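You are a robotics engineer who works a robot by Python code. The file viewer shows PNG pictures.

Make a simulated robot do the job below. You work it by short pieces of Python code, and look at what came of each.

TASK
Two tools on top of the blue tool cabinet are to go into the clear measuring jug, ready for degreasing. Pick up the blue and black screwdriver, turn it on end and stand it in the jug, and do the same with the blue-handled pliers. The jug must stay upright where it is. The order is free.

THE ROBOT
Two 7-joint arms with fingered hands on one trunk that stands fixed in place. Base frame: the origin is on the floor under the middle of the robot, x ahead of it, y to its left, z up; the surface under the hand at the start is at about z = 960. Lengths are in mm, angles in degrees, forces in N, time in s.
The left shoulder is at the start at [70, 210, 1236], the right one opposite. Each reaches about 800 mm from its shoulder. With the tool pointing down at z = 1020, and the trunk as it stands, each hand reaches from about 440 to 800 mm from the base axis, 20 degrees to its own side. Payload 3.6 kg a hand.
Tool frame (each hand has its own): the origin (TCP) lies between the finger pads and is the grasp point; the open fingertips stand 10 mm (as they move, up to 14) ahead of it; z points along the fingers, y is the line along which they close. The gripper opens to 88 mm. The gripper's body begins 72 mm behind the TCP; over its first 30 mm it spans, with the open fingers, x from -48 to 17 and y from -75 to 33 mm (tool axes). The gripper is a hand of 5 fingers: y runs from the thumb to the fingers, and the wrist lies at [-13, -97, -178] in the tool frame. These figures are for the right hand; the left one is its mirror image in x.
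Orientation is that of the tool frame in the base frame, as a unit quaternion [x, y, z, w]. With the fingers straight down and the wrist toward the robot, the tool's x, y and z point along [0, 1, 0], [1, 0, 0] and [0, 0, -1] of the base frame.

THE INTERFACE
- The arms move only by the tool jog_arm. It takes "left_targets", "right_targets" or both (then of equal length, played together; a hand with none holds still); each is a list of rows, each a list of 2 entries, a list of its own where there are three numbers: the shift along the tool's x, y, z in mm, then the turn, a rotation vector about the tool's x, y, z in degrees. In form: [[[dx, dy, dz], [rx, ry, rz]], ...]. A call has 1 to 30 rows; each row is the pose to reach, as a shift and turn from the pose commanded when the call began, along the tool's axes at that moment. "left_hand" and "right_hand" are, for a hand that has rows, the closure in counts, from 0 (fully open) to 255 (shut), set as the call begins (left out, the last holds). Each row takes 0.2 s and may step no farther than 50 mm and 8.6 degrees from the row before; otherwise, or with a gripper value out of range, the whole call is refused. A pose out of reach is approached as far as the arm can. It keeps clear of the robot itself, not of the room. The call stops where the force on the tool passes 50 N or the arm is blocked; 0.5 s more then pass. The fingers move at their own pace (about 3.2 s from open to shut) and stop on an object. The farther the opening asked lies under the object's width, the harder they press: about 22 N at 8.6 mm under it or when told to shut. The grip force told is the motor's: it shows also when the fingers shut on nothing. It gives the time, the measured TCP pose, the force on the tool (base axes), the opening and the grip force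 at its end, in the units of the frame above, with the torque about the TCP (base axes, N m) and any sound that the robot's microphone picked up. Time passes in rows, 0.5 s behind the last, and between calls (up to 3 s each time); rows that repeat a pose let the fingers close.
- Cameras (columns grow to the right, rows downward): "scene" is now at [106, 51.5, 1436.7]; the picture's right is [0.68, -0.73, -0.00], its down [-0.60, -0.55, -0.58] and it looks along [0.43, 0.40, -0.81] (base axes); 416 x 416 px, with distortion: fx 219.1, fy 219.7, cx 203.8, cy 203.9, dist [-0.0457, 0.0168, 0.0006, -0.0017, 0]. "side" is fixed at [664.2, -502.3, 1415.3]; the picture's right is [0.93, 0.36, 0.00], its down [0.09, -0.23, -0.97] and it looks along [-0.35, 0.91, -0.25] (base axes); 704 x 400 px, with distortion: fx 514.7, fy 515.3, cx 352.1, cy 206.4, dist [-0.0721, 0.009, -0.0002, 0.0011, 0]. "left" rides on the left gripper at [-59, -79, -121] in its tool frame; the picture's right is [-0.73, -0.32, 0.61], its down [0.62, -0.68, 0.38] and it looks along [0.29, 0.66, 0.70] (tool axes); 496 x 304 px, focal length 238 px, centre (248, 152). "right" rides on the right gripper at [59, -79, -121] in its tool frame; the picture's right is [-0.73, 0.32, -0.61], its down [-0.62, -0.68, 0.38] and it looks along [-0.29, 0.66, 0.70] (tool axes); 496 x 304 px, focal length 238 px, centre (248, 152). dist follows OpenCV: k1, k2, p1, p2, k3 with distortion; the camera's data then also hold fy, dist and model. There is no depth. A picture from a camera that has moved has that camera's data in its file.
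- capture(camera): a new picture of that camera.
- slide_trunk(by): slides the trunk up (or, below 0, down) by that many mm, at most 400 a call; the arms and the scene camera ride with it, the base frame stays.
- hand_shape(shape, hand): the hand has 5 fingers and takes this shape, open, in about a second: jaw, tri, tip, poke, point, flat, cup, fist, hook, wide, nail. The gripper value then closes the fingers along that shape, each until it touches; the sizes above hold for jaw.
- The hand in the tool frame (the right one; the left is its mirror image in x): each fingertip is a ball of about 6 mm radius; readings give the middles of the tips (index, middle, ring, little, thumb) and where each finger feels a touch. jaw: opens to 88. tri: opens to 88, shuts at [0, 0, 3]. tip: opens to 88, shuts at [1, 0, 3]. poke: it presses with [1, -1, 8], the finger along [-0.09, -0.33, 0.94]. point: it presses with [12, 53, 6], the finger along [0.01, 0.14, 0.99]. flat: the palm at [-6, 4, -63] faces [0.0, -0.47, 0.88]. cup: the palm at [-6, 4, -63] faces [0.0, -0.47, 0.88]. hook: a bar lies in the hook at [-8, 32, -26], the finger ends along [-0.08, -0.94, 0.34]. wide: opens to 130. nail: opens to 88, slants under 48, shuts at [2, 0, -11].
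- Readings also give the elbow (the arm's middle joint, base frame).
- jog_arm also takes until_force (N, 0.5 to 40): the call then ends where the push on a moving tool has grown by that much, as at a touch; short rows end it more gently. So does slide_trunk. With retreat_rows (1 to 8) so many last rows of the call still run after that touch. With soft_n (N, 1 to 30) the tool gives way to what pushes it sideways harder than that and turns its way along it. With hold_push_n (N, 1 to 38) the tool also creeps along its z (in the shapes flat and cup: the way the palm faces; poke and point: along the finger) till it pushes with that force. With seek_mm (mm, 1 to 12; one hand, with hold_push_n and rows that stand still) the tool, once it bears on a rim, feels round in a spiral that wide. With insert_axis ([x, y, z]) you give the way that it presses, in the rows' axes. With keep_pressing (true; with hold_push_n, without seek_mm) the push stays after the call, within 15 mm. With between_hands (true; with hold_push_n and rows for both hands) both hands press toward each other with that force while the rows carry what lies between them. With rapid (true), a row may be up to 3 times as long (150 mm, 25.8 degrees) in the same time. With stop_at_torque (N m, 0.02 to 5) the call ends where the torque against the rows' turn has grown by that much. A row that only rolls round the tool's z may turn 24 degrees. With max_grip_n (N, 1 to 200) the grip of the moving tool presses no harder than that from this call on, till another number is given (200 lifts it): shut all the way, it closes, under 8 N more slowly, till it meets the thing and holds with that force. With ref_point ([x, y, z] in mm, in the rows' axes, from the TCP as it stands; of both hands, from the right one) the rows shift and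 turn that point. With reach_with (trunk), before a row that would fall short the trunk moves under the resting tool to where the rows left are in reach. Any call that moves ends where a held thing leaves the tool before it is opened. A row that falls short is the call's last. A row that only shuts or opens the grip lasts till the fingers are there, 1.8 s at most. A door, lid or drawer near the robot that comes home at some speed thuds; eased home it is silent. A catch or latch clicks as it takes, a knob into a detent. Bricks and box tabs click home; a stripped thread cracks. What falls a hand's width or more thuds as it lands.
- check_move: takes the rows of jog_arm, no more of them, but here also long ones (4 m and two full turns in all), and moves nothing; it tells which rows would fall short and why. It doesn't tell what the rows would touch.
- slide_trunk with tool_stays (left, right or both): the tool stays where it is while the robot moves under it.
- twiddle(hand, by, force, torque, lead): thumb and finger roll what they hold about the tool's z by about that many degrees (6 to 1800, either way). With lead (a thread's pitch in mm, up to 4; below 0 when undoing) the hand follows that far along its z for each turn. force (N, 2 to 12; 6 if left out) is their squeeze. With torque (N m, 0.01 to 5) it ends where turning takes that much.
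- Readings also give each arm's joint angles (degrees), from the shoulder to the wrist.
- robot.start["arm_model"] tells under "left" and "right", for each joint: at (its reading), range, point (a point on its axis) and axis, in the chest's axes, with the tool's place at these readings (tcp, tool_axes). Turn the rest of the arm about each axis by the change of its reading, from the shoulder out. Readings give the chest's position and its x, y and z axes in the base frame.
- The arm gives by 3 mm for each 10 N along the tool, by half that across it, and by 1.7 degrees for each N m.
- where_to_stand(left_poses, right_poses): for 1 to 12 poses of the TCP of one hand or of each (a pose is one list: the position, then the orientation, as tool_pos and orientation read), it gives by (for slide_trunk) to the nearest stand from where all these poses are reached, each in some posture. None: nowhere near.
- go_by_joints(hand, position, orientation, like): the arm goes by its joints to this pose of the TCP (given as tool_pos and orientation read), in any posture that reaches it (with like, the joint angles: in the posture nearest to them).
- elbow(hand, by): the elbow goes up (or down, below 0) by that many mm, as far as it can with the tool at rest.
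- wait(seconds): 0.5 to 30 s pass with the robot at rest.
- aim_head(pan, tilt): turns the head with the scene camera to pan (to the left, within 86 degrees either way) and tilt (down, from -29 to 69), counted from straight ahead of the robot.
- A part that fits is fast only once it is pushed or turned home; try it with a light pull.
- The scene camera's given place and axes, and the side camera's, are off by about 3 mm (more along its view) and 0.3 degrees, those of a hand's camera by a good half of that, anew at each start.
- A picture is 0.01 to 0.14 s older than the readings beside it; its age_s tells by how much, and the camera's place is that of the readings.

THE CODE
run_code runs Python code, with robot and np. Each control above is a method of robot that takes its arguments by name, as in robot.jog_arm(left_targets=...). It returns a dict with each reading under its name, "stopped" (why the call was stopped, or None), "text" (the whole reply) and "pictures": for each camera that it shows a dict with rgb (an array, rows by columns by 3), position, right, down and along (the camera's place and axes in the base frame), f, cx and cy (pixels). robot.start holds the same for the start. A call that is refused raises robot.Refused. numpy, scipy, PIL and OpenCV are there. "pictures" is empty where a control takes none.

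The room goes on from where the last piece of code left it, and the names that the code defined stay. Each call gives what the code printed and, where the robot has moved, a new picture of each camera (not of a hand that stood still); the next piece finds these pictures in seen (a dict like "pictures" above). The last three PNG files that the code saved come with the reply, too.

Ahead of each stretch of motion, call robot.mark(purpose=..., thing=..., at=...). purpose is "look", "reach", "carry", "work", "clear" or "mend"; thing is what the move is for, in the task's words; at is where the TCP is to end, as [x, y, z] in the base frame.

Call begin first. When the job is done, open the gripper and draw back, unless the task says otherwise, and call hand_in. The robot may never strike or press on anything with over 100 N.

Request:
begin()

```text
The code runs in /workdir/runs/start0.
time_s: 0.0
left_tool_pos: [356.1, 385.4, 1391.8]
left_orientation: [0.707, 0.707, -0.001, -0.001]
left_ft_force: [0.0, 0.8, -0.3]
left_wrist_torque: [0.04, -0.01, -0.02]
left_grip_width: 87.5
left_grasp_force: 0.0
left_shape: jaw
left_fingertips: [[-4.9, 49.2, 2.5], [9.2, 49.8, 2.2], [23.2, 49.8, -0.1], [36.0, 48.1, -15.8], [-0.1, -50.2, 0.8]]
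left_joint angles: [26.3, 128.1, 10.4, 101.0, 126.4, -80.9, 15.3]
left_elbow: [11.0, 449.0, 1421.8]
right_tool_pos: [467.7, 38.7, 1314.1]
right_orientation: [0.707, 0.707, -0.001, 0.0]
right_ft_force: [0.6, 0.7, 0.2]
right_wrist_torque: [-0.03, -0.01, -0.01]
right_grip_width: 87.6
right_grasp_force: 0.1
right_shape: jaw
right_fingertips: [[5.4, 48.8, 3.0], [-9.5, 50.0, 2.9], [-23.7, 50.2, 0.4], [-36.4, 48.2, -16.0], [0.3, -50.3, 0.5]]
right_joint angles: [140.5, 12.7, -102.0, 91.8, -77.0, 80.8, -103.3]
right_elbow: [269.0, -247.7, 1468.1]
trunk travel left (down, up): [-771.0, 169.0]
chest position: [2.7, 0.9, 1235.0]
chest axes: [[1.0, 0.0002, -0.0017], [-0.0002, 1.0, -0.0014], [0.0017, 0.0014, 1.0]]
head pan, tilt: [42.8, 54.2]
at 0 s; pictures: scene, right, left, side
```

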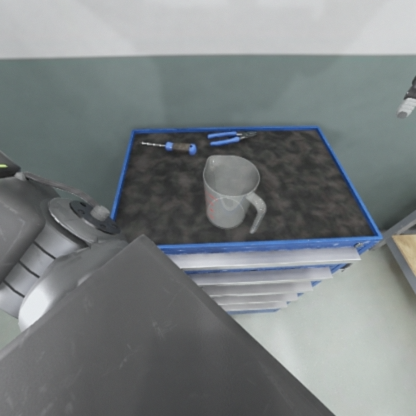

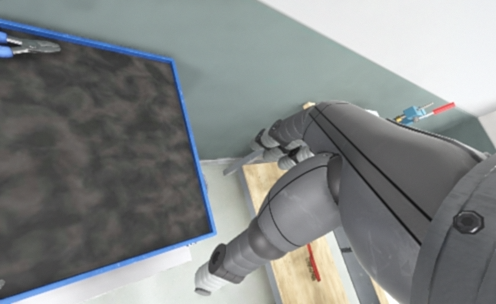

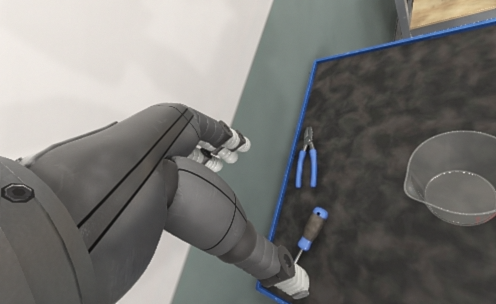

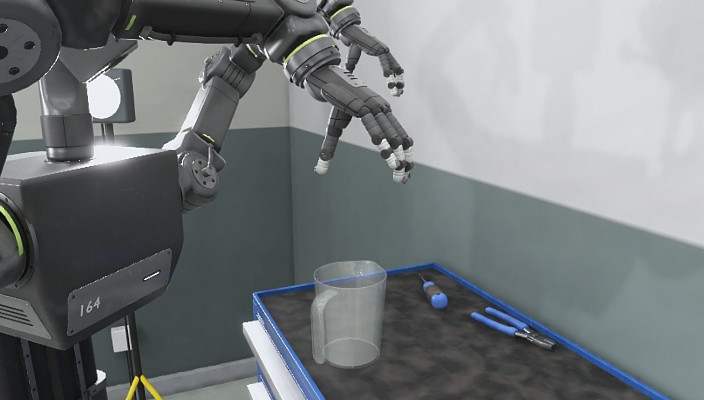

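```python
import cv2, json
from PIL import Image
from scipy.spatial.transform import Rotation as Rot
S=robot.start
print(S.keys())
P=S['pictures']
for k,p in P.items():
    print(k,{a:(b if a!='rgb' else b.shape) for a,b in p.items()})
print(S['arm_model'])
def crop(p,x0,y0,x1,y1,s,name,grid=True):
    im=p['rgb'] if isinstance(p,dict) else p
    c=cv2.resize(np.ascontiguousarray(im[y0:y1,x0:x1]),None,fx=s,fy=s,interpolation=cv2.INTER_CUBIC)
    if grid:
        st=10 if s>=5 else 20
        for x in range((x0//st+1)*st,x1,st):
            X=int((x-x0+.5)*s); cv2.line(c,(X,0),(X,8),(255,255,0),1); cv2.putText(c,str(x),(X-12,20),0,0.35,(255,255,0),1)
        for y in range((y0//st+1)*st,y1,st):
            Y=int((y-y0+.5)*s); cv2.line(c,(0,Y),(8,Y),(255,255,0),1); cv2.putText(c,str(y),(10,Y+4),0,0.35,(255,255,0),1)
    Image.fromarray(c).save(name)
crop(P['scene'],120,110,290,250,6,'a.png')
crop(P['side'],290,240,580,390,4,'b.png')
crop(P['left'],250,100,496,304,4,'c.png')
```

```text
dict_keys(['stopped', 'text', 'time_s', 'left_tool_pos', 'left_orientation', 'left_ft_force', 'left_wrist_torque', 'left_grip_width', 'left_grasp_force', 'left_shape', 'left_fingertips', 'left_joint angles', 'left_elbow', 'right_tool_pos', 'right_orientation', 'right_ft_force', 'right_wrist_torque', 'right_grip_width', 'right_grasp_force', 'right_shape', 'right_fingertips', 'right_joint angles', 'right_elbow', 'trunk travel left (down, up)', 'chest position', 'chest axes', 'head pan, tilt', 'pictures', 'arm_model'])
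scene {'position': array([ 106. ,   51.5, 1436.7]), 'right': array([ 6.792e-01, -7.339e-01, -1.000e-04]), 'down': array([-0.5959, -0.5514, -0.5839]), 'along': array([ 0.4285,  0.3966, -0.8118]), 'f': 219.1, 'cx': 203.8, 'cy': 203.9, 'fy': 219.7, 'dist': array([-0.0457,  0.0168,  0.0006, -0.0017,  0.    ]), 'model': 'radial', 'age_s': 0.037, 'rgb': (416, 416, 3)}
right {'position': array([ 386.8,   98.6, 1434.9]), 'right': array([ 0.3238, -0.7248,  0.6082]), 'down': array([-0.6817, -0.6245, -0.3811]), 'along': array([ 0.656 , -0.2911, -0.6963]), 'f': 238.0, 'cx': 248.0, 'cy': 152.0, 'age_s': 0.023, 'rgb': (304, 496, 3)}
left {'position': array([ 275.2,  324. , 1511. ]), 'right': array([-0.3234, -0.7266, -0.6061]), 'down': array([-0.6821,  0.623 , -0.383 ]), 'along': array([ 0.6559,  0.2896, -0.6971]), 'f': 238.0, 'cx': 248.0, 'cy': 152.0, 'age_s': 0.018, 'rgb': (304, 496, 3)}
side {'position': array([ 664.2, -502.3, 1415.3]), 'right': array([0.9341, 0.3571, 0.    ]), 'down': array([ 0.0881, -0.2304, -0.9691]), 'along': array([-0.3461,  0.9052, -0.2466]), 'f': 514.7, 'cx': 352.1, 'cy': 206.4, 'fy': 515.3, 'dist': array([-0.0721,  0.009 , -0.0002,  0.0011,  0.    ]), 'model': 'radial', 'age_s': 0.045, 'rgb': (400, 704, 3)}
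{'left': {'at': [26.3, 128.09, 10.39, 101.04, 126.41, -80.86, 15.27], 'range': [[-66.0, 170.0], [-23.0, 147.0], [-147.0, 147.0], [2.0, 144.0], [-164.0, 164.0], [-81.0, 81.0], [-172.0, 172.0]], 'point': [[67.9, 140.6, 0.5], [67.9, 208.6, 0.6], [42.7, 280.9, 51.5], [7.6, 446.5, 186.8], [84.0, 444.1, 247.5], [253.4, 392.5, 336.2], [286.6, 392.6, 292.4]], 'axis': [[0.0, -1.0, -0.0014], [0.8957, -0.0006, 0.4446], [0.2743, -0.7863, -0.5537], [0.5057, 0.6076, -0.6124], [-0.8553, 0.2605, -0.4478], [-0.2096, -0.9645, -0.1607], [-0.6037, -0.0017, 0.7972]], 'slides': [False, False, False, False, False, False, False], 'tcp': [350.7, 380.3, 158.6], 'tool_axes': [[-0.0003, 1.0, 0.0019], [1.0, 0.0003, 0.0023], [0.0023, 0.0019, -1.0]]}, 'right': {'at': [140.49, 12.69, -102.0, 91.81, -76.99, 80.8, -103.31], 'range': [[-66.0, 170.0], [-23.0, 147.0], [-147.0, 147.0], [2.0, 144.0], [-164.0, 164.0], [-81.0, 81.0], [-172.0, 172.0]], 'point': [[67.9, -144.1, 0.1], [67.9, -212.0, 0.0], [124.9, -232.3, 69.3], [266.6, -252.0, 232.1], [310.7, -168.0, 255.2], [365.7, 22.3, 257.5], [398.9, 22.4, 213.6]], 'axis': [[0.0, -1.0, -0.0014], [0.7726, 0.0009, -0.6349], [0.6193, -0.2208, 0.7534], [-0.7267, 0.2019, 0.6566], [0.2774, 0.9607, 0.0116], [-0.7758, 0.2311, -0.5871], [0.6037, 0.0016, -0.7972]], 'slides': [False, False, False, False, False, False, False], 'tcp': [463.0, 35.2, 79.9], 'tool_axes': [[-0.0002, 1.0, 0.0019], [1.0, 0.0002, 0.0024], [0.0024, 0.0019, -1.0]]}}
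at 0 s; pictures: a.png, b.png, c.png
```

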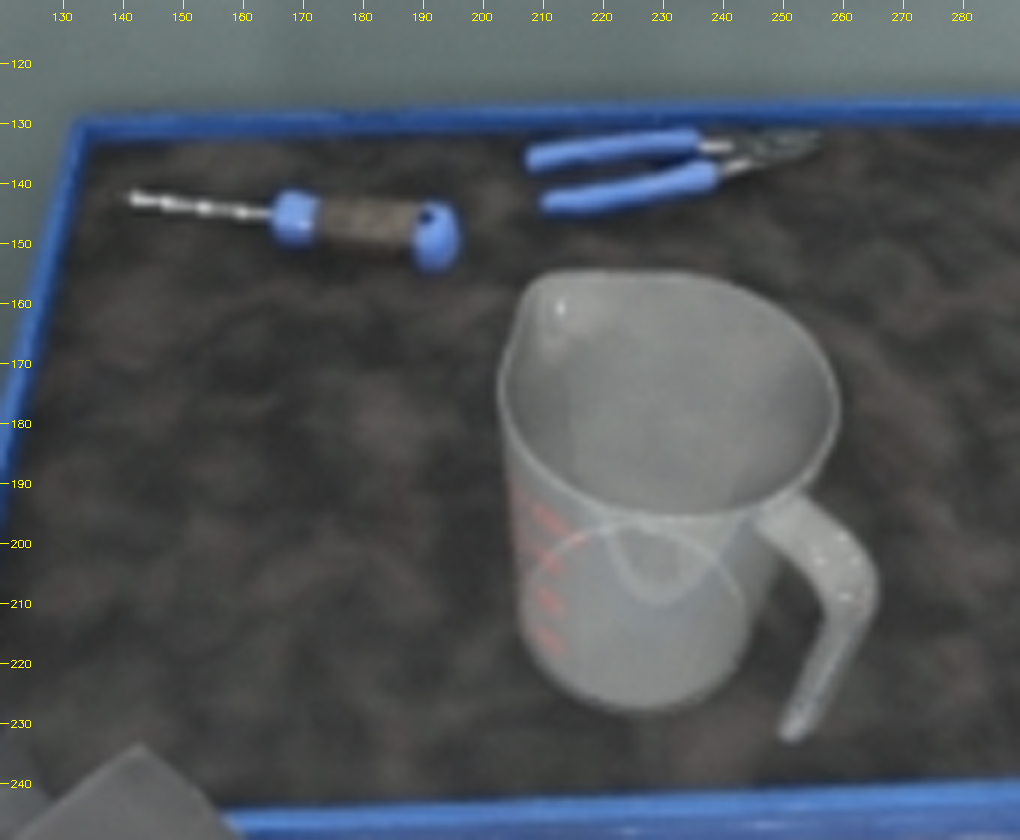

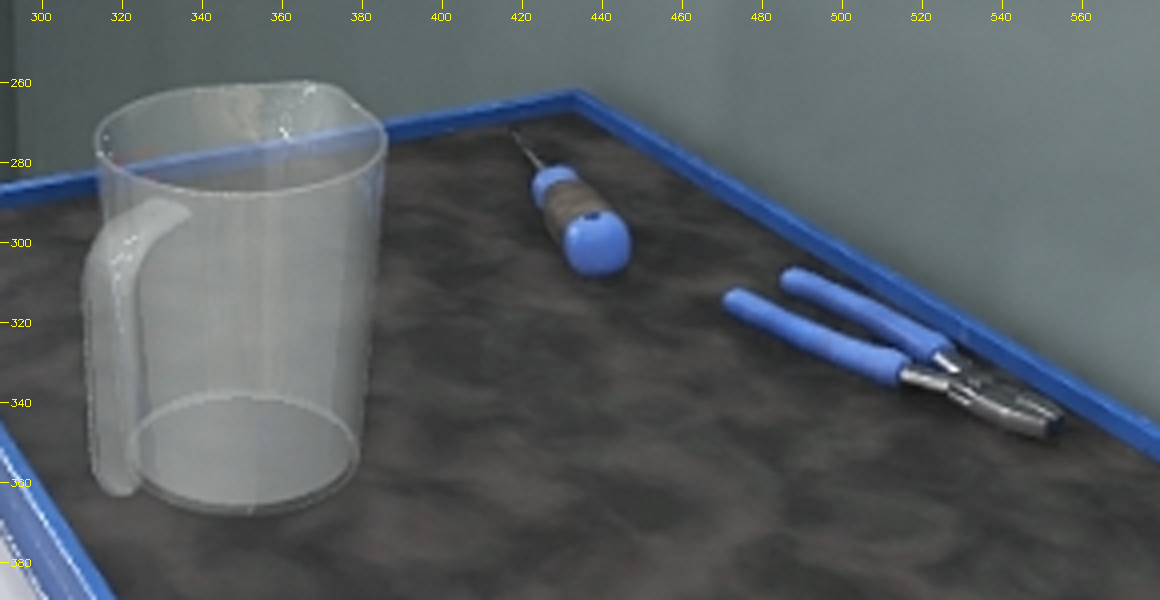

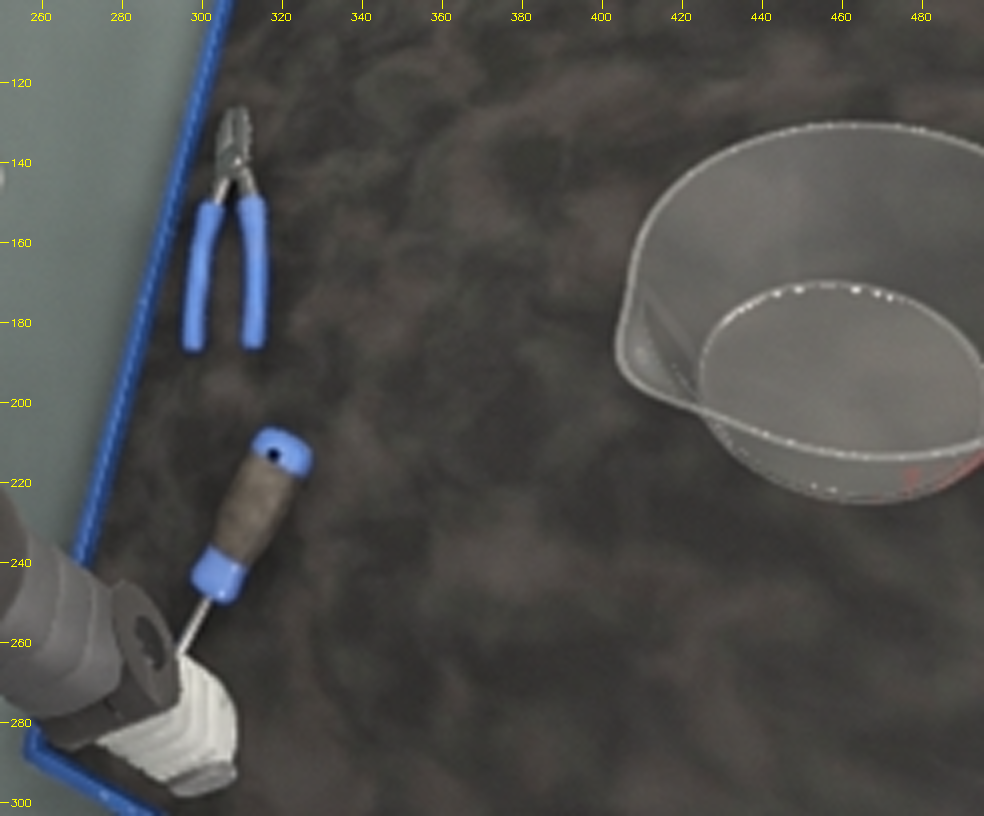

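```python
def Kd(p):
    K=np.array([[p['f'],0,p['cx']],[0,p.get('fy',p['f']),p['cy']],[0,0,1.]])
    d=np.array(p.get('dist',np.zeros(5)),float)
    return K,d
def Rc(p):
    M=np.array([p['right'],p['down'],p['along']],float)
    u,_,vt=np.linalg.svd(M); return u@vt
def ray(p,uv):
    K,d=Kd(p)
    n=cv2.undistortPoints(np.array([[uv]],float),K,d)[0,0]
    v=Rc(p).T@np.array([n[0],n[1],1]); return np.array(p['position'],float),v/np.linalg.norm(v)
def proj(p,X):
    K,d=Kd(p); X=np.atleast_2d(np.array(X,float))
    c=(X-p['position'])@Rc(p).T
    return cv2.projectPoints(c,np.zeros(3),np.zeros(3),K,d)[0][:,0]
def onz(p,uv,z):
    o,v=ray(p,uv); return o+v*(z-o[2])/v[2]
def tri(*obs):
    A=np.zeros((3,3));b=np.zeros(3)
    for p,uv in obs:
        o,v=ray(p,uv); M=np.eye(3)-np.outer(v,v); A+=M;b+=M@o
    X=np.linalg.solve(A,b)
    return X.round(1),[ (proj(p,X)[0]-uv).round(1).tolist() for p,uv in obs]
np.set_printoptions(suppress=True,precision=3,linewidth=150)
sc,sd,lf,rt=P['scene'],P['side'],P['left'],P['right']
def A_(x,y): return (120+x/6-.5,110+y/6-.5)
def B_(x,y): return (290+x/4-.5,240+y/4-.5)
def C_(x,y): return (250+x/4-.5,100+y/4-.5)
pts={
'corner far left':[(sc,A_(80,124)),(sd,B_(577,93)),(lf,C_(30,748))],
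'sd hole':[(sc,A_(427,216)),(sd,B_(592,216)),(lf,C_(273,455))],
'sd butt ctr':[(sc,A_(436,235)),(sd,B_(597,243)),(lf,C_(282,452))],
'sd collar ctr':[(sc,A_(295,217)),(sd,B_(556,187)),(lf,C_(219,575))],
'sd shaft root':[(sc,A_(272,214)),(sd,B_(545,170)),(lf,C_(209,598))],
'sd tip':[(sc,A_(118,197)),(sd,B_(511,127))],
'pl far end':[(sc,A_(534,158)),(sd,B_(792,279)),(lf,C_(193,343))],
'pl near end':[(sc,A_(549,203)),(sd,B_(735,300)),(lf,C_(254,341))],
'pl far collar':[(sc,A_(693,141)),(sd,B_(937,350)),(lf,C_(212,207))],
'pl near collar':[(sc,A_(711,174)),(sd,B_(895,369)),(lf,C_(250,201))],
'pl nose':[(sc,A_(820,140)),(sd,B_(1054,423)),(lf,C_(238,108))],
}
for k,v in pts.items(): print(k,*tri(*v))
print('far right corner',tri((sc,(318,127)),(lf,(316,61)),(rt,(173,60))))
print('near right corner',tri((sc,(381,237)),(rt,(215,233))))
print('near left corner',onz(sd,(253.5,293),972))
```

```text
corner far left [424.1 684.1 965.6] [[0.8, -0.7], [-0.9, 0.9], [-0.5, 1.1]]
sd hole [481.4 452.4 989.6] [[0.6, -0.5], [-0.9, 0.6], [-0.5, 0.5]]
sd butt ctr [485.  450.2 976.3] [[0.6, -0.5], [-0.8, 0.7], [-0.4, 0.5]]
sd collar ctr [447.8 520.3 972.6] [[0.7, -0.7], [-1.0, 0.9], [-0.4, 0.7]]
sd shaft root [439.1 529.8 976.4] [[0.4, -1.2], [-1.1, 1.3], [-0.2, 0.5]]
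sd tip [398.6 620.  962.8] [[-0.1, -1.0], [-0.8, 1.2]]
pl far end [580.6 465.4 965.3] [[0.7, -0.6], [-0.8, 0.8], [-0.3, 0.7]]
pl near end [556.7 431.8 965.4] [[0.9, -0.6], [-1.1, 0.8], [-0.6, 0.8]]
pl far collar [652.9 405.3 968.5] [[1.0, -0.7], [-1.0, 0.8], [-0.4, 1.0]]
pl near collar [637.  381.2 968. ] [[0.7, -0.9], [-0.4, 0.8], [0.2, 1.1]]
pl nose [704.3 351.4 969.2] [[1.2, -0.7], [-1.1, 0.8], [-0.4, 1.2]]
far right corner (array([896.2, 209.4, 966.3]), [[1.2, -1.1], [-0.9, 0.6], [-0.9, 1.9]])
near right corner (array([ 583.5, -108.9,  960.6]), [[1.2, 0.2], [-1.1, -0.3]])
near left corner [112.041 359.2   972.   ]
at 0 s; pictures: none, as the robot has not moved
```

```python
from scipy.optimize import least_squares
rim={'sc':[A_(499,385),A_(520,455),A_(590,505),A_(680,519),A_(780,500),A_(825,455),A_(838,400),A_(815,335),A_(760,290)],
'sd':[B_(96,143),B_(130,176),B_(240,195),B_(340,178),B_(386,143),B_(130,108),B_(180,93)],
'lf':[C_(860,123),C_(760,137),C_(680,182),C_(960,143),C_(870,457),C_(780,438),C_(960,448)]}
base={'sc':[A_(540,565),A_(620,523),A_(700,545),A_(742,600)],
'sd':[B_(133,440),B_(180,405),B_(245,394),B_(320,410),B_(357,450),B_(245,505)],
'lf':[C_(700,380),C_(740,312),C_(825,284),C_(920,308),C_(975,365),C_(830,490)]}
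cams={'sc':sc,'sd':sd,'lf':lf}
def fitc(D,x0):
    def f(x):
        return [np.linalg.norm(onz(cams[k],uv,x[2])[:2]-x[:2])-x[3] for k in D for uv in D[k]]
    r=least_squares(f,x0); return r.x,np.round(r.fun,1)
print(fitc(rim,[400,250,1100,55]));print(fitc(base,[400,250,960,50]))
print('spout',tri((sc,A_(540,277)),(sd,B_(322,83)),(lf,C_(622,368))))
print('handle bottom',tri((sc,A_(792,738)),(sd,B_(118,490))))
print('handle outer',tri((sc,A_(858,590)),(sd,B_(110,265))))
def topv(p,z,x0=100,x1=950,y0=-150,y1=750,s=1):
    xs=np.arange(x1,x0,-1/s); ys=np.arange(y1,y0,-1/s)
    Y,X=np.meshgrid(ys,xs)
    W=np.stack([X,Y,np.full_like(X,z)],-1).reshape(-1,3)
    uv=proj(p,W).reshape(*X.shape,2).astype(np.float32)
    im=cv2.remap(p['rgb'],uv[...,0],uv[...,1],cv2.INTER_CUBIC)
    st=100 if s<2 else 20
    for x in range(int(np.ceil(x0/st)*st),int(x1),st):
        r=int((x1-x)*s); cv2.line(im,(0,r),(10,r),(255,255,0)); cv2.putText(im,str(x),(12,r+4),0,.4,(255,255,0))
    for y in range(int(np.ceil(y0/st)*st),int(y1),st):
        c=int((y1-y)*s); cv2.line(im,(c,0),(c,10),(255,255,0)); cv2.putText(im,str(y),(c-12,22),0,.4,(255,255,0))
    return im
Image.fromarray(topv(sc,966)).save('a.png')
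Image.fromarray(topv(lf,967,360,760,300,700,2.5)).save('b.png')
crop(sd,0,0,704,400,2,'c.png',False)
```

```text
(array([ 379.003,  225.954, 1102.746,   59.004]), array([ 0.8,  3.2,  3. ,  1. ,  2.1,  0.4, -0.9, -0. ,  0.8, -2.7, -3. , -1.9, -1.3,  2.3, -2.5, -1.1,  1.3,  0.2, -1.4,  1.2, -0.1, -1.9,  0.7]))
(array([380.024, 225.952, 962.463,  46.524]), array([ 1.8, -0.4, -2.1, -1.2, -1.2, -1.9, -0.1,  1.6,  4. , -1.4, -1.1, -2.4,  0.6,  2. ,  2. , -0.3]))
spout (array([ 390.6,  295.2, 1103.3]), [[0.8, -0.7], [-1.1, 0.6], [-0.8, 0.7]])
handle bottom (array([362.1, 137. , 986.2]), [[-0.1, -1.4], [-1.7, 1.2]])
handle outer (array([ 364.5,  133.4, 1084.3]), [[-0.0, -0.6], [-0.6, 0.5]])
at 0 s; pictures: a.png, b.png, c.png
```

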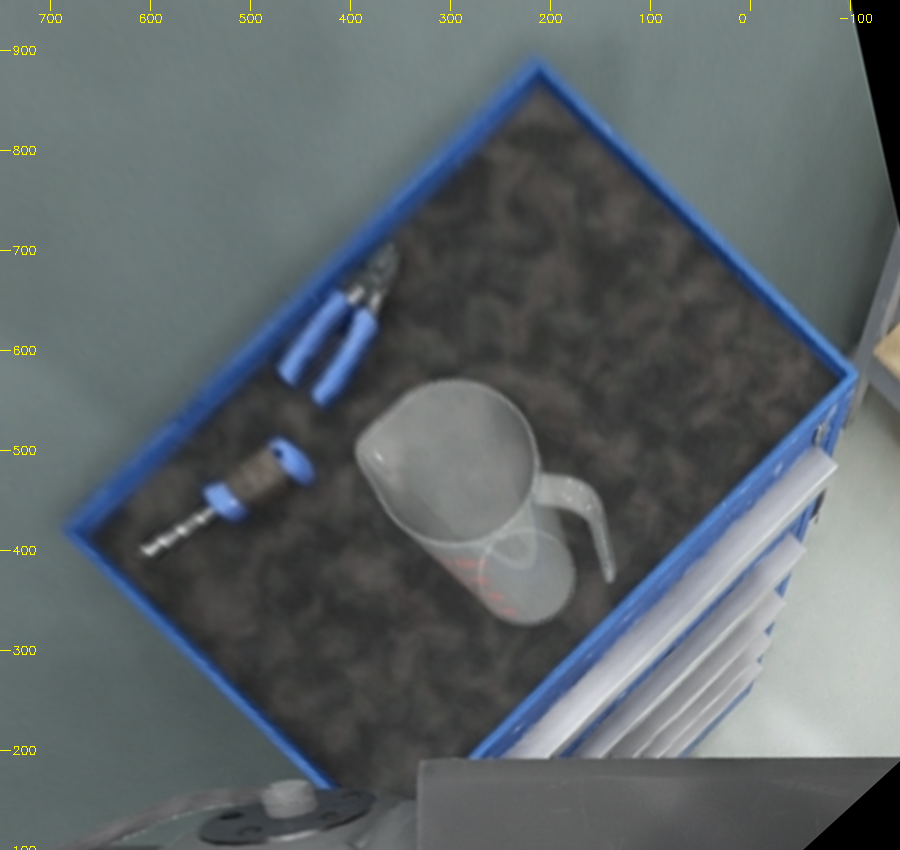

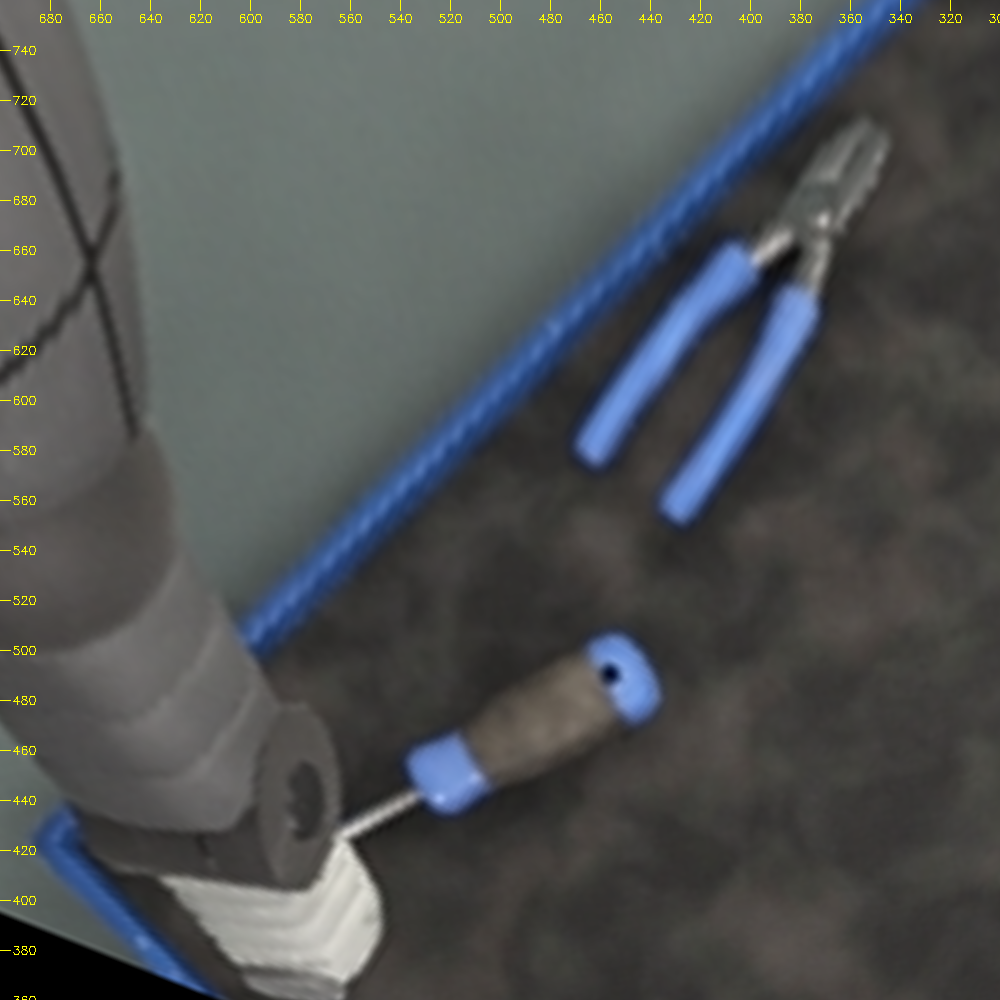

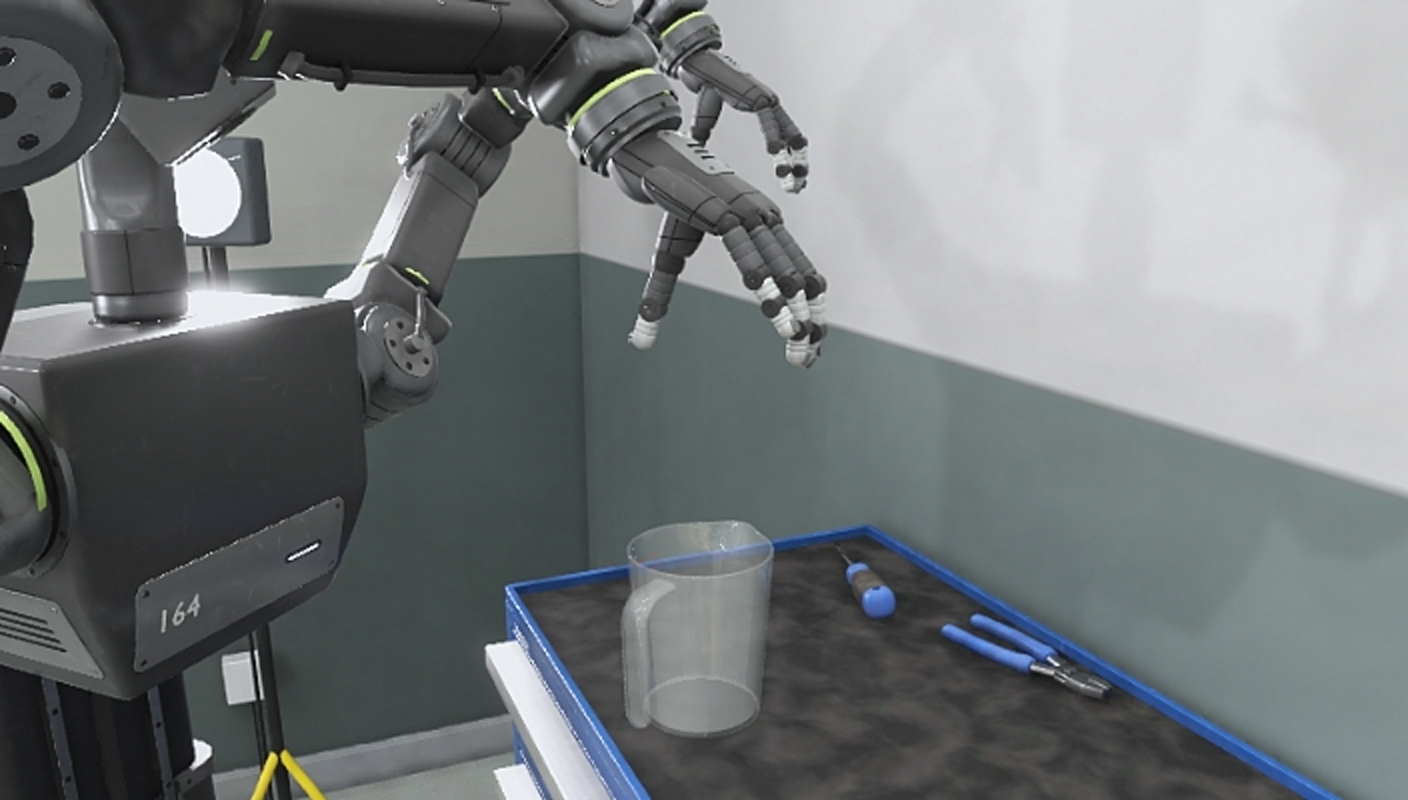

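```python
def edge_pts(p,segs):
    g=cv2.GaussianBlur(p['rgb'].astype(float).mean(2),(0,0),.8); out=[]
    for (a,b) in segs:
        t=np.linspace(0,1,200); xs=(a[0]+(b[0]-a[0])*t).astype(np.float32); ys=(a[1]+(b[1]-a[1])*t).astype(np.float32)
        v=cv2.remap(g.astype(np.float32),xs[None],ys[None],cv2.INTER_LINEAR)[0]
        m=(v[:20].mean()+v[-20:].mean())/2; i=np.argmin(abs(v-m)); out.append((xs[i],ys[i]))
    return out
E={'sc':edge_pts(sc,[((x,48),(x,66)) for x in (20,100,200,300,380)]),
   'sd':edge_pts(sd,[((x,y-10),(x,y+10)) for x,y in ((440,171),(500,189),(600,218),(690,244))]),
   'lf':edge_pts(lf,[((x-10,y),(x+10,y)) for x,y in ((268,15),(255,52),(240,95),(181,270),(175,290))]),
   'rt':edge_pts(rt,[((x,y-10),(x,y+10)) for x,y in ((280,12),(340,45),(400,78),(460,108))])}
cams['rt']=rt
Ns=[]
for k,e in E.items():
    V=np.array([ray(cams[k],uv)[1] for uv in e]); n=np.linalg.svd(V)[2][-1]; Ns.append((n,cams[k]['position'])); print(k,n,V@n)
def f(x):
    nn=np.array([np.cos(x[0]),np.sin(x[0]),0]); r=[]
    for k,e in E.items():
        for uv in e:
            o,v=ray(cams[k],uv); t=(x[1]-o@nn)/(v@nn); r.append(((o+t*v)[2]-x[2])*abs(v@nn))
    return r
r=least_squares(f,[.78,820,1200]); print(np.degrees(r.x[0]),r.x,r.fun.round(1))
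WN=np.array([np.cos(r.x[0]),np.sin(r.x[0]),0]); WD=r.x[1]
print('rim',WN@[424.1,684.1,0],WN@[896.2,209.4,0],'pliers',WN@[595,430,0])
AM=S['arm_model']
CH=np.array(S['chest position']); CA=np.array(S['chest axes']).T
def fk(q,side='left',ch=None,full=False):
    m=AM[side]; ch=CH if ch is None else ch
    R=np.eye(3); t=np.zeros(3); pts=[];axs=[]
    for i in range(7):
        a=np.array(m['axis'][i]);a=a/np.linalg.norm(a); p=np.array(m['point'][i])
        pts.append(CA@(R@p+t)+ch); axs.append(CA@R@a)
        Ri=Rot.from_rotvec(a*np.radians(q[i]-m['at'][i])).as_matrix()
        t=R@(p-Ri@p)+t; R=R@Ri
    pos=CA@(R@np.array(m['tcp'])+t)+ch; Rt=CA@R@np.array(m['tool_axes']).T
    return (pos,Rt,np.array(pts),np.array(axs)) if full else (pos,Rt)
print(fk(S['left_joint angles']))
crop(sd,460,295,570,360,9,'a.png')
crop(sd,280,20,430,195,6,'b.png')
crop(rt,0,10,100,80,9,'c.png')
```

```text
sc [0.238 0.234 0.943] [ 0.  0. -0.  0. -0.]
sd [-0.214 -0.213 -0.953] [ 0. -0. -0.  0.]
lf [-0.452 -0.455 -0.767] [-0.  0. -0.  0. -0.]
rt [-0.319 -0.32  -0.892] [ 0.001 -0.    -0.001  0.001]
45.435768288090756 [   0.793  801.965 1194.782] [ 0.3 -0.8 -2.3 -3.5 -4.1  2.3  2.3  2.2  1.9 -0.9 -0.8 -0.5  0.5  0.6  3.   2.2  1.3 -1.3]
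rim 784.9913283721114 778.0610954994318 pliers 723.8761325191967
(array([ 353.512,  381.647, 1392.653]), array([[-0.002,  1.   ,  0.001],
       [ 1.   ,  0.002,  0.   ],
       [ 0.   ,  0.001, -1.   ]]))
at 0 s; pictures: a.png, b.png, c.png
```

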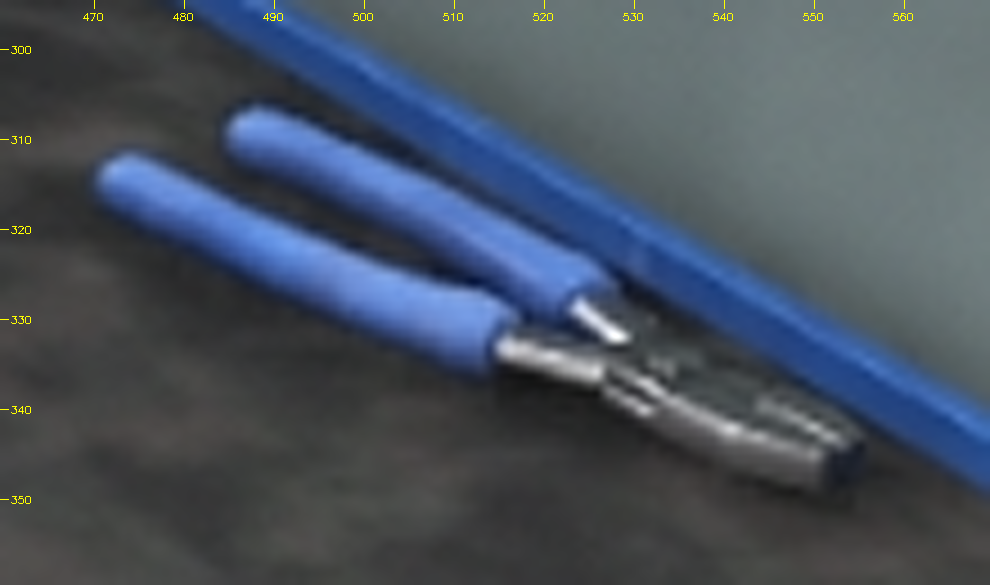

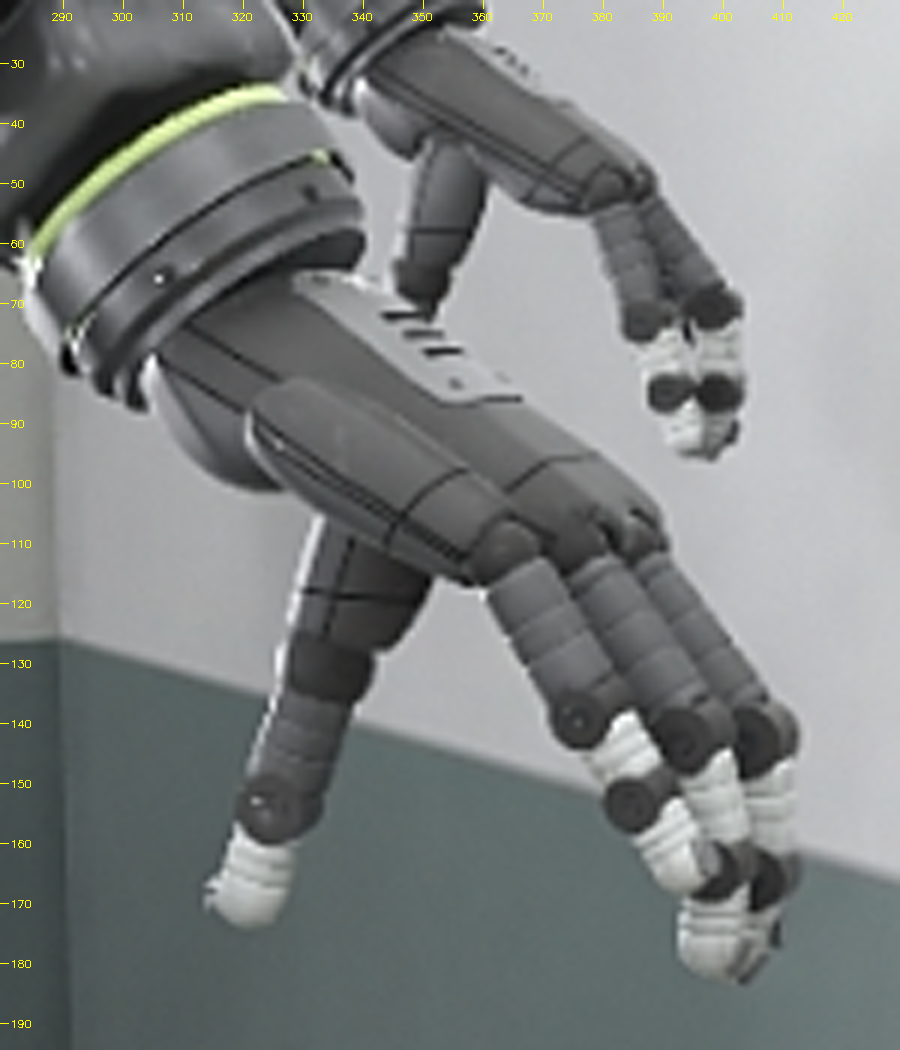

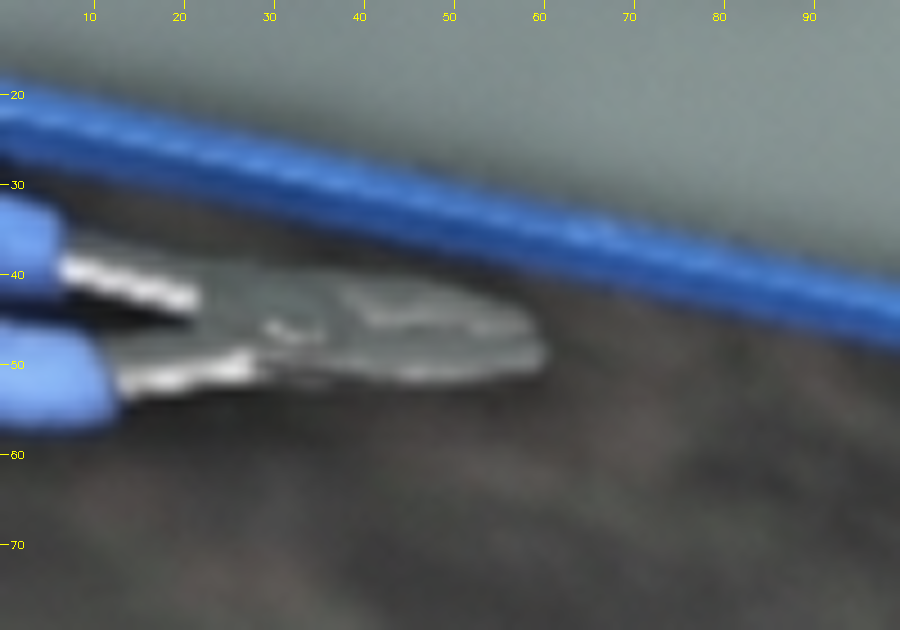

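```python
RNG=np.array(AM['left']['range'])
def ikstep(q,pos,R,ch=None,it=40,null=0.0):
    q=np.array(q,float)
    for _ in range(it):
        p,Rt,pts,ax=fk(q,'left',ch,True)
        e=np.r_[(pos-p)/300,Rot.from_matrix(R@Rt.T).as_rotvec()]
        J=np.vstack([np.cross(ax,p-pts).T/300,ax.T])
        Ji=J.T@np.linalg.inv(J@J.T+1e-4*np.eye(6))
        dq=Ji@e
        if null:
            g=1/(q-RNG[:,0]+3)**2-1/(RNG[:,1]-q+3)**2
            dn=(np.eye(7)-Ji@J)@g*null; dq+=dn/max(1,np.linalg.norm(dn)/.03)
        dq/=max(1,np.abs(dq).max()/.3)
        q=np.clip(q+np.degrees(dq),RNG[:,0],RNG[:,1])
    p,Rt,pts,ax=fk(q,'left',ch,True)
    return q,np.linalg.norm(pos-p),np.degrees(Rot.from_matrix(R@Rt.T).magnitude()),pts
def Rz(a): return Rot.from_euler('z',a,degrees=True).as_matrix()
def Ry(a): return Rot.from_euler('y',a,degrees=True).as_matrix()
def Rx(a): return Rot.from_euler('x',a,degrees=True).as_matrix()
R0=np.array([[0,1,0],[1,0,0],[0,0,-1.]]).T
def ori(yaw,roll=0,pitch=0):  # yaw: heading of tool y ; roll about tool y (+: x goes up)
    return Rz(yaw)@R0@Ry(roll)@Rx(pitch)
print(ori(54,90))
from scipy.spatial.transform import Slerp
def follow(q,a,b,n=12,ch=None,verbose=False):
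    sl=Slerp([0,1],Rot.from_matrix([a[1],b[1]])); worst=0; mm=99
    for t in np.linspace(0,1,n+1)[1:]:
        q,e,er,pts=ikstep(q,np.array(a[0])*(1-t)+np.array(b[0])*t,sl(t).as_matrix(),ch,it=12,null=30)
        worst=max(worst,e+er*3); m=np.minimum(q-RNG[:,0],RNG[:,1]-q).min(); mm=min(mm,m)
        if verbose: print(round(t,2),q.round(),round(e,1),round(er,1),pts[3].round(),pts[5].round())
    return q,worst,mm,pts
q0=np.array(S['left_joint angles']); st=(np.array(S['left_tool_pos']),R0)
gp=(np.array([595,430,967.]),ori(54.4))
q1,w,m,pts=follow(q0,st,gp,verbose=True)
up=(gp[0]+[-20,-20,150],gp[1]); q2,w,m,pts=follow(q1,gp,up,n=4); print(q2.round(),w,m)
for roll in (60,75):
  for yaw in (-30,-50,-70,-90,-110,-130,-150):
    hi=(np.array([380,226,1270.]),ori(yaw,roll)); lo=(np.array([380,226,1115.]),ori(yaw,roll))
    mid=((up[0]+hi[0])/2+[0,0,40],ori((yaw+54)/2,roll/2))
    q3,w0,m0,p3=follow(q2,up,mid,n=6);q3,w,m,p3=follow(q3,mid,hi,n=6); q4,w2,m2,p4=follow(q3,hi,lo,n=4)
    print(roll,yaw,q3.round(),round(max(w,w0),1),round(min(m,m0)),q4.round(),round(w2,1),round(m2),p4[3].round(),p4[5].round())
```

```text
[[-0.     0.588 -0.809]
 [ 0.     0.809  0.588]
 [ 1.     0.    -0.   ]]
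0.08 [ 26. 133.   1. 106. 127. -70.  17.] 0.0 0.0 [   5.  433. 1437.] [ 278.  394. 1534.]
0.17 [ 23. 130.  -0. 110. 119. -66.  26.] 0.0 0.0 [  19.  444. 1429.] [ 298.  390. 1499.]
0.25 [ 19. 128.  -0. 113. 111. -63.  35.] 0.0 0.0 [  36.  452. 1423.] [ 319.  386. 1463.]
0.33 [ 13. 126.  -0. 114. 103. -60.  45.] 0.0 0.0 [  57.  457. 1418.] [ 340.  382. 1428.]
0.42 [  6. 125.   1. 115.  95. -58.  54.] 0.0 0.0 [  81.  461. 1413.] [ 361.  378. 1393.]
0.5 [ -3. 124.   4. 114.  88. -56.  64.] 0.0 0.0 [ 109.  463. 1406.] [ 384.  375. 1357.]
0.58 [-13. 124.   8. 112.  82. -55.  73.] 0.0 0.0 [ 139.  462. 1398.] [ 406.  371. 1322.]
0.67 [-24. 124.  13. 109.  77. -55.  81.] 0.0 0.0 [ 170.  459. 1386.] [ 430.  368. 1286.]
0.75 [-35. 126.  18. 104.  73. -54.  89.] 0.0 0.0 [ 202.  452. 1372.] [ 454.  365. 1251.]
0.83 [-46. 129.  22.  98.  71. -53.  95.] 0.0 0.0 [ 234.  441. 1356.] [ 478.  363. 1216.]
0.92 [-55. 134.  23.  91.  72. -51. 101.] 0.0 0.0 [ 266.  422. 1341.] [ 503.  360. 1180.]
1.0 [-62. 141.  21.  82.  77. -46. 105.] 0.0 0.0 [ 300.  395. 1324.] [ 528.  359. 1145.]
[-42. 135.  28.  91.  83. -65.  92.] 0.014655916725482124 8.335992131277877
60 -30 [ -1. 141.  42. 144.  76. -75.  44.] 53.0 0 [-34. 147.  31. 144.  40. -81.  79.] 140.8 0 [ 238.  364. 1442.] [ 306.  161. 1243.]
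60 -50 [ 15. 125.  26. 144.  71. -58.  22.] 106.7 0 [ -5. 122.  -3. 144.  13. -73.  48.] 297.2 0 [ 113.  471. 1392.] [ 296.  291. 1253.]
60 -70 [ 41. 106.  -1. 144.  82. -47. -15.] 86.1 0 [ 60. 112. -70. 144.  17. -36.   8.] 257.6 0 [  -3.  504. 1289.] [ 248.  371. 1220.]
60 -90 [ 64. 105. -30. 144. 114. -37. -62.] 3.3 0 [ 58. 110. -69. 144.  65. -11. -48.] 105.0 0 [   8.  507. 1286.] [ 254.  364. 1215.]
60 -110 [  5.  77.  35. 133. 125. -62. -84.] 0.0 8 [ -27.   61.   37.  140.  110.  -55. -104.] 0.0 4 [  30.  486. 1105.] [ 274.  368. 1215.]
60 -130 [  19.   86.   11.  121.  149.  -68. -114.] 0.0 13 [ -20.   72.   26.  127.  133.  -64. -130.] 0.0 12 [  66.  505. 1147.] [ 329.  395. 1215.]
60 -150 [ -35.  100.   54.  108.  164.  -81. -141.] 19.8 0 [ -48.   96.   42.  114.  158.  -71. -161.] 0.1 1 [ 122.  513. 1252.] [ 390.  402. 1215.]
75 -30 [ -2. 147.  40. 144.  65. -81.  51.] 109.6 0 [-43. 147.  32. 144.  36. -81.  84.] 172.7 0 [ 270.  364. 1412.] [ 304.  159. 1206.]
75 -50 [ 20. 127.  19. 144.  51. -63.  30.] 207.7 0 [-39. 127.  14. 144.  -6. -81.  45.] 391.1 0 [ 210.  451. 1365.] [ 300.  248. 1174.]
75 -70 [ 61. 118. -28. 144.  54. -34.  -3.] 211.4 0 [  85.  122. -113.  144.  -13.  -34.    1.] 392.6 0 [ -67.  485. 1235.] [ 193.  393. 1139.]
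75 -90 [ 43. 136. -31. 144.  66.  12. -26.] 94.7 0 [  93.  114. -112.  144.   31.   -7.  -39.] 152.1 0 [ -27.  501. 1219.] [ 229.  374. 1159.]
75 -110 [ 101.  106.  -76.  139.  145.  -37. -118.] 0.1 1 [ 117.  113. -126.  141.  139.  -30. -147.] 0.1 2 [  -9.  501. 1176.] [ 255.  375. 1173.]
75 -130 [ 117.   98.  -95.  125.  161.  -57. -138.] 0.0 3 [ 130.  105. -136.  127.  153.  -53. -162.] 0.0 7 [  39.  511. 1182.] [ 313.  409. 1173.]
75 -150 [  36.   78.  -11.  111.  161.  -80. -140.] 0.1 1 [   0.   75.   -1.  113.  152.  -77. -163.] 0.1 2 [ 100.  505. 1154.] [ 380.  420. 1173.]
at 0 s; pictures: none, as the robot has not moved
```

```python
Rr=Rot.from_quat(S['right_orientation']).as_matrix(); pr=np.array(S['right_tool_pos'])
def tool_on_x(p,uv,x,pos,R):
    o,v=ray(p,uv); o=R.T@(o-pos); v=R.T@v; return o+v*(x-o[0])/v[0]
for n,uv,x in [('th tip',(250,890),0),('th ip',(280,800),2),('th mcp',(330,665),4),('th base',(370,540),6),('li mcp',(505,550),-40),('li pip',(578,718),-42),('li dip',(633,802),-42),('li tip',(680,860),-36),('ri mcp',(580,535),-23),('ri pip',(690,738),-24),('ri dip',(715,872),-24),('ri tip',(712,945),-23),('mi mcp',(635,535),-6),('mi pip',(762,738),-8),('mi dip',(765,878),-9),('mi tip',(745,945),-9),('flange a',(110,410),-12),('flange b',(365,250),-12),('flange c',(30,250),-12),('flange d',(300,95),-12)]:
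    print(n,tool_on_x(sd,(280+uv[0]/6-.5,20+uv[1]/6-.5),x,pr,Rr).round())
# check of the side camera against the known fingertips
for s in ('right','left'):
    R=Rot.from_quat(S[s+'_orientation']).as_matrix(); T=np.array(S[s+'_fingertips'])@R.T+S[s+'_tool_pos']
    print(s,((proj(sd,T)+.5-[280,20])*6).round())
def cur(r,side='left'): return np.array(r[side+'_tool_pos'],float),Rot.from_quat(r[side+'_orientation']).as_matrix()
def rows_from(c,poses):
    return [[(c[1].T@(p-c[0])).round(2).tolist(),np.degrees(Rot.from_matrix(c[1].T@R).as_rotvec()).round(3).tolist()] for p,R in poses]
c=cur(S)
pre=(gp[0]+[-15,-15,90],gp[1])
hi=(np.array([380,226,1270.]),ori(-125,62)); lo=(np.array([380,226,1110.]),ori(-125,62))
m1=(np.array([530,370,1200.]),ori(0,15)); m2=(np.array([470,300,1260.]),ori(-65,35))
print(robot.check_move(left_targets=rows_from(c,[pre,gp,up,m1,m2,hi,lo]))['text'])
```

```text
th tip [  0. -49.   3.]
th ip [  2. -43. -14.]
th mcp [  4. -34. -40.]
th base [  6. -26. -64.]
li mcp [-40.  17. -66.]
li pip [-42.  32. -38.]
li dip [-42.  42. -24.]
li tip [-36.  48. -14.]
ri mcp [-23.  25. -68.]
ri pip [-24.  46. -33.]
ri dip [-24.  51. -10.]
ri tip [-23.  51.   3.]
mi mcp [ -6.  30. -67.]
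mi pip [ -8.  55. -32.]
mi dip [-9. 56. -7.]
mi tip [-9. 53.  5.]
flange a [-12. -71. -88.]
flange b [ -12.  -20. -117.]
flange c [ -12.  -87. -117.]
flange d [ -12.  -32. -144.]
right [[744. 917.]
 [729. 931.]
 [708. 931.]
 [679. 849.]
 [244. 875.]]
left [[688. 430.]
 [704. 428.]
 [717. 419.]
 [724. 365.]
 [377. 420.]]
every row is in reach
left fingertips at the last pose, as now bent (base frame): [[350.0, 184.0, 1105.0], [356.0, 178.0, 1117.0], [359.0, 176.0, 1131.0], [353.0, 182.0, 1150.0], [408.0, 264.0, 1110.0]]
at 0 s; pictures: scene, side
```

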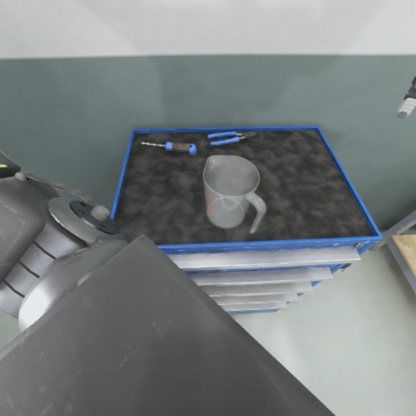

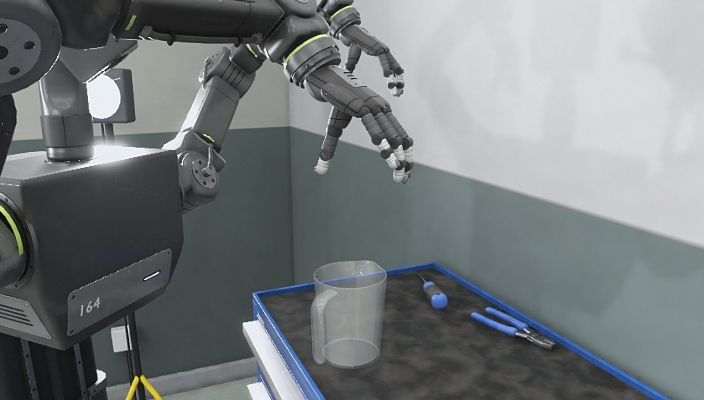

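```python
JC=np.array([379.5,226.]); JZ0=962.; JZ1=1103.; JR0=46.5; JR1=57.5
def hand_pts(w):
    h=w/2+6; f=(50-h)/44
    ch=[([(-10,29,-65),(-8,50-16*f,-32+6*f),(-6,53-36*f,-10+2*f),(-5,h,3)],[9,7.5,7,6.5]),
        ([(6,30,-67),(8,53-16*f,-32+6*f),(9,55-36*f,-8),(9,h,3)],[9,7.5,7,6.5]),
        ([(23,25,-68),(24,46-16*f,-33+6*f),(24,51-36*f,-11),(23,h,0)],[9,7.5,7,6.5]),
        ([(39,17,-66),(38,32-12*f,-38+3*f),(37,42-28*f,-24+4*f),(36,48-40*f,-16+6*f)],[9,7.5,7,6.5]),
        ([(-8,-26,-75),(-5,-34+12*f,-40),(-2,-43+28*f,-14),(0,-h,2)],[12,9.5,8,6.5]),
        ([(-10,29,-65),(-8,-40,-100)],[10,12]),([(39,17,-66),(36,-40,-100)],[9,12]),
        ([(12,-52,-117),(12,-97,-178)],[36,45]),([(-59,-79,-121),(-59,-80,-122)],[25,25])]
    out=[]
    for pts,rs in ch:
        a=np.c_[np.array(pts,float),rs]
        for i in range(len(a)-1): out+=list(np.linspace(a[i],a[i+1],6))
    return np.array(out)
def jug_clear(X,r):
    rr=np.linalg.norm(X[:,:2]-JC,axis=1); a=np.array([JR0,JZ0]); b=np.array([JR1,JZ1]); Q=np.c_[rr,X[:,2]]
    t=np.clip((Q-a)@(b-a)/((b-a)@(b-a)),0,1); return np.linalg.norm(Q-(a+t[:,None]*(b-a)),axis=1)-r-1
def hclear(pos,R,w):
    H=hand_pts(w); return jug_clear(H[:,:3]@R.T+pos,H[:,3]).min()
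def lowest(R,w,marg,us=range(-10,41,5),vs=range(-20,11,5)):
    H=hand_pts(w); X=H[:,:3]@R.T; u=R[:2,2]/np.linalg.norm(R[:2,2]); v=R[:2,1]/np.linalg.norm(R[:2,1]); best=(9999,)
    for a in us:
        for b in vs:
            z=1170
            while z>1000 and jug_clear(X+np.r_[JC+a*u+b*v,z-2],H[:,3]).min()>marg: z-=2
            if z<best[0]: best=(z,a,b)
    return best
for pitch in (10,20,30,40,50):
    print(pitch,'pliers',lowest(ori(-125,90-pitch),62,4),'sd',lowest(ori(-10,-90+pitch),42,4))
```

```text
10 pliers (1116, 15, -20) sd (1140, 40, 5)
20 pliers (1106, 15, -5) sd (1126, 35, 0)
30 pliers (1096, 15, -5) sd (1112, 35, -5)
40 pliers (1088, 10, -5) sd (1100, 30, -5)
50 pliers (1076, 10, -5) sd (1088, 30, 0)
at 0 s; pictures: none, as the robot has not moved
```

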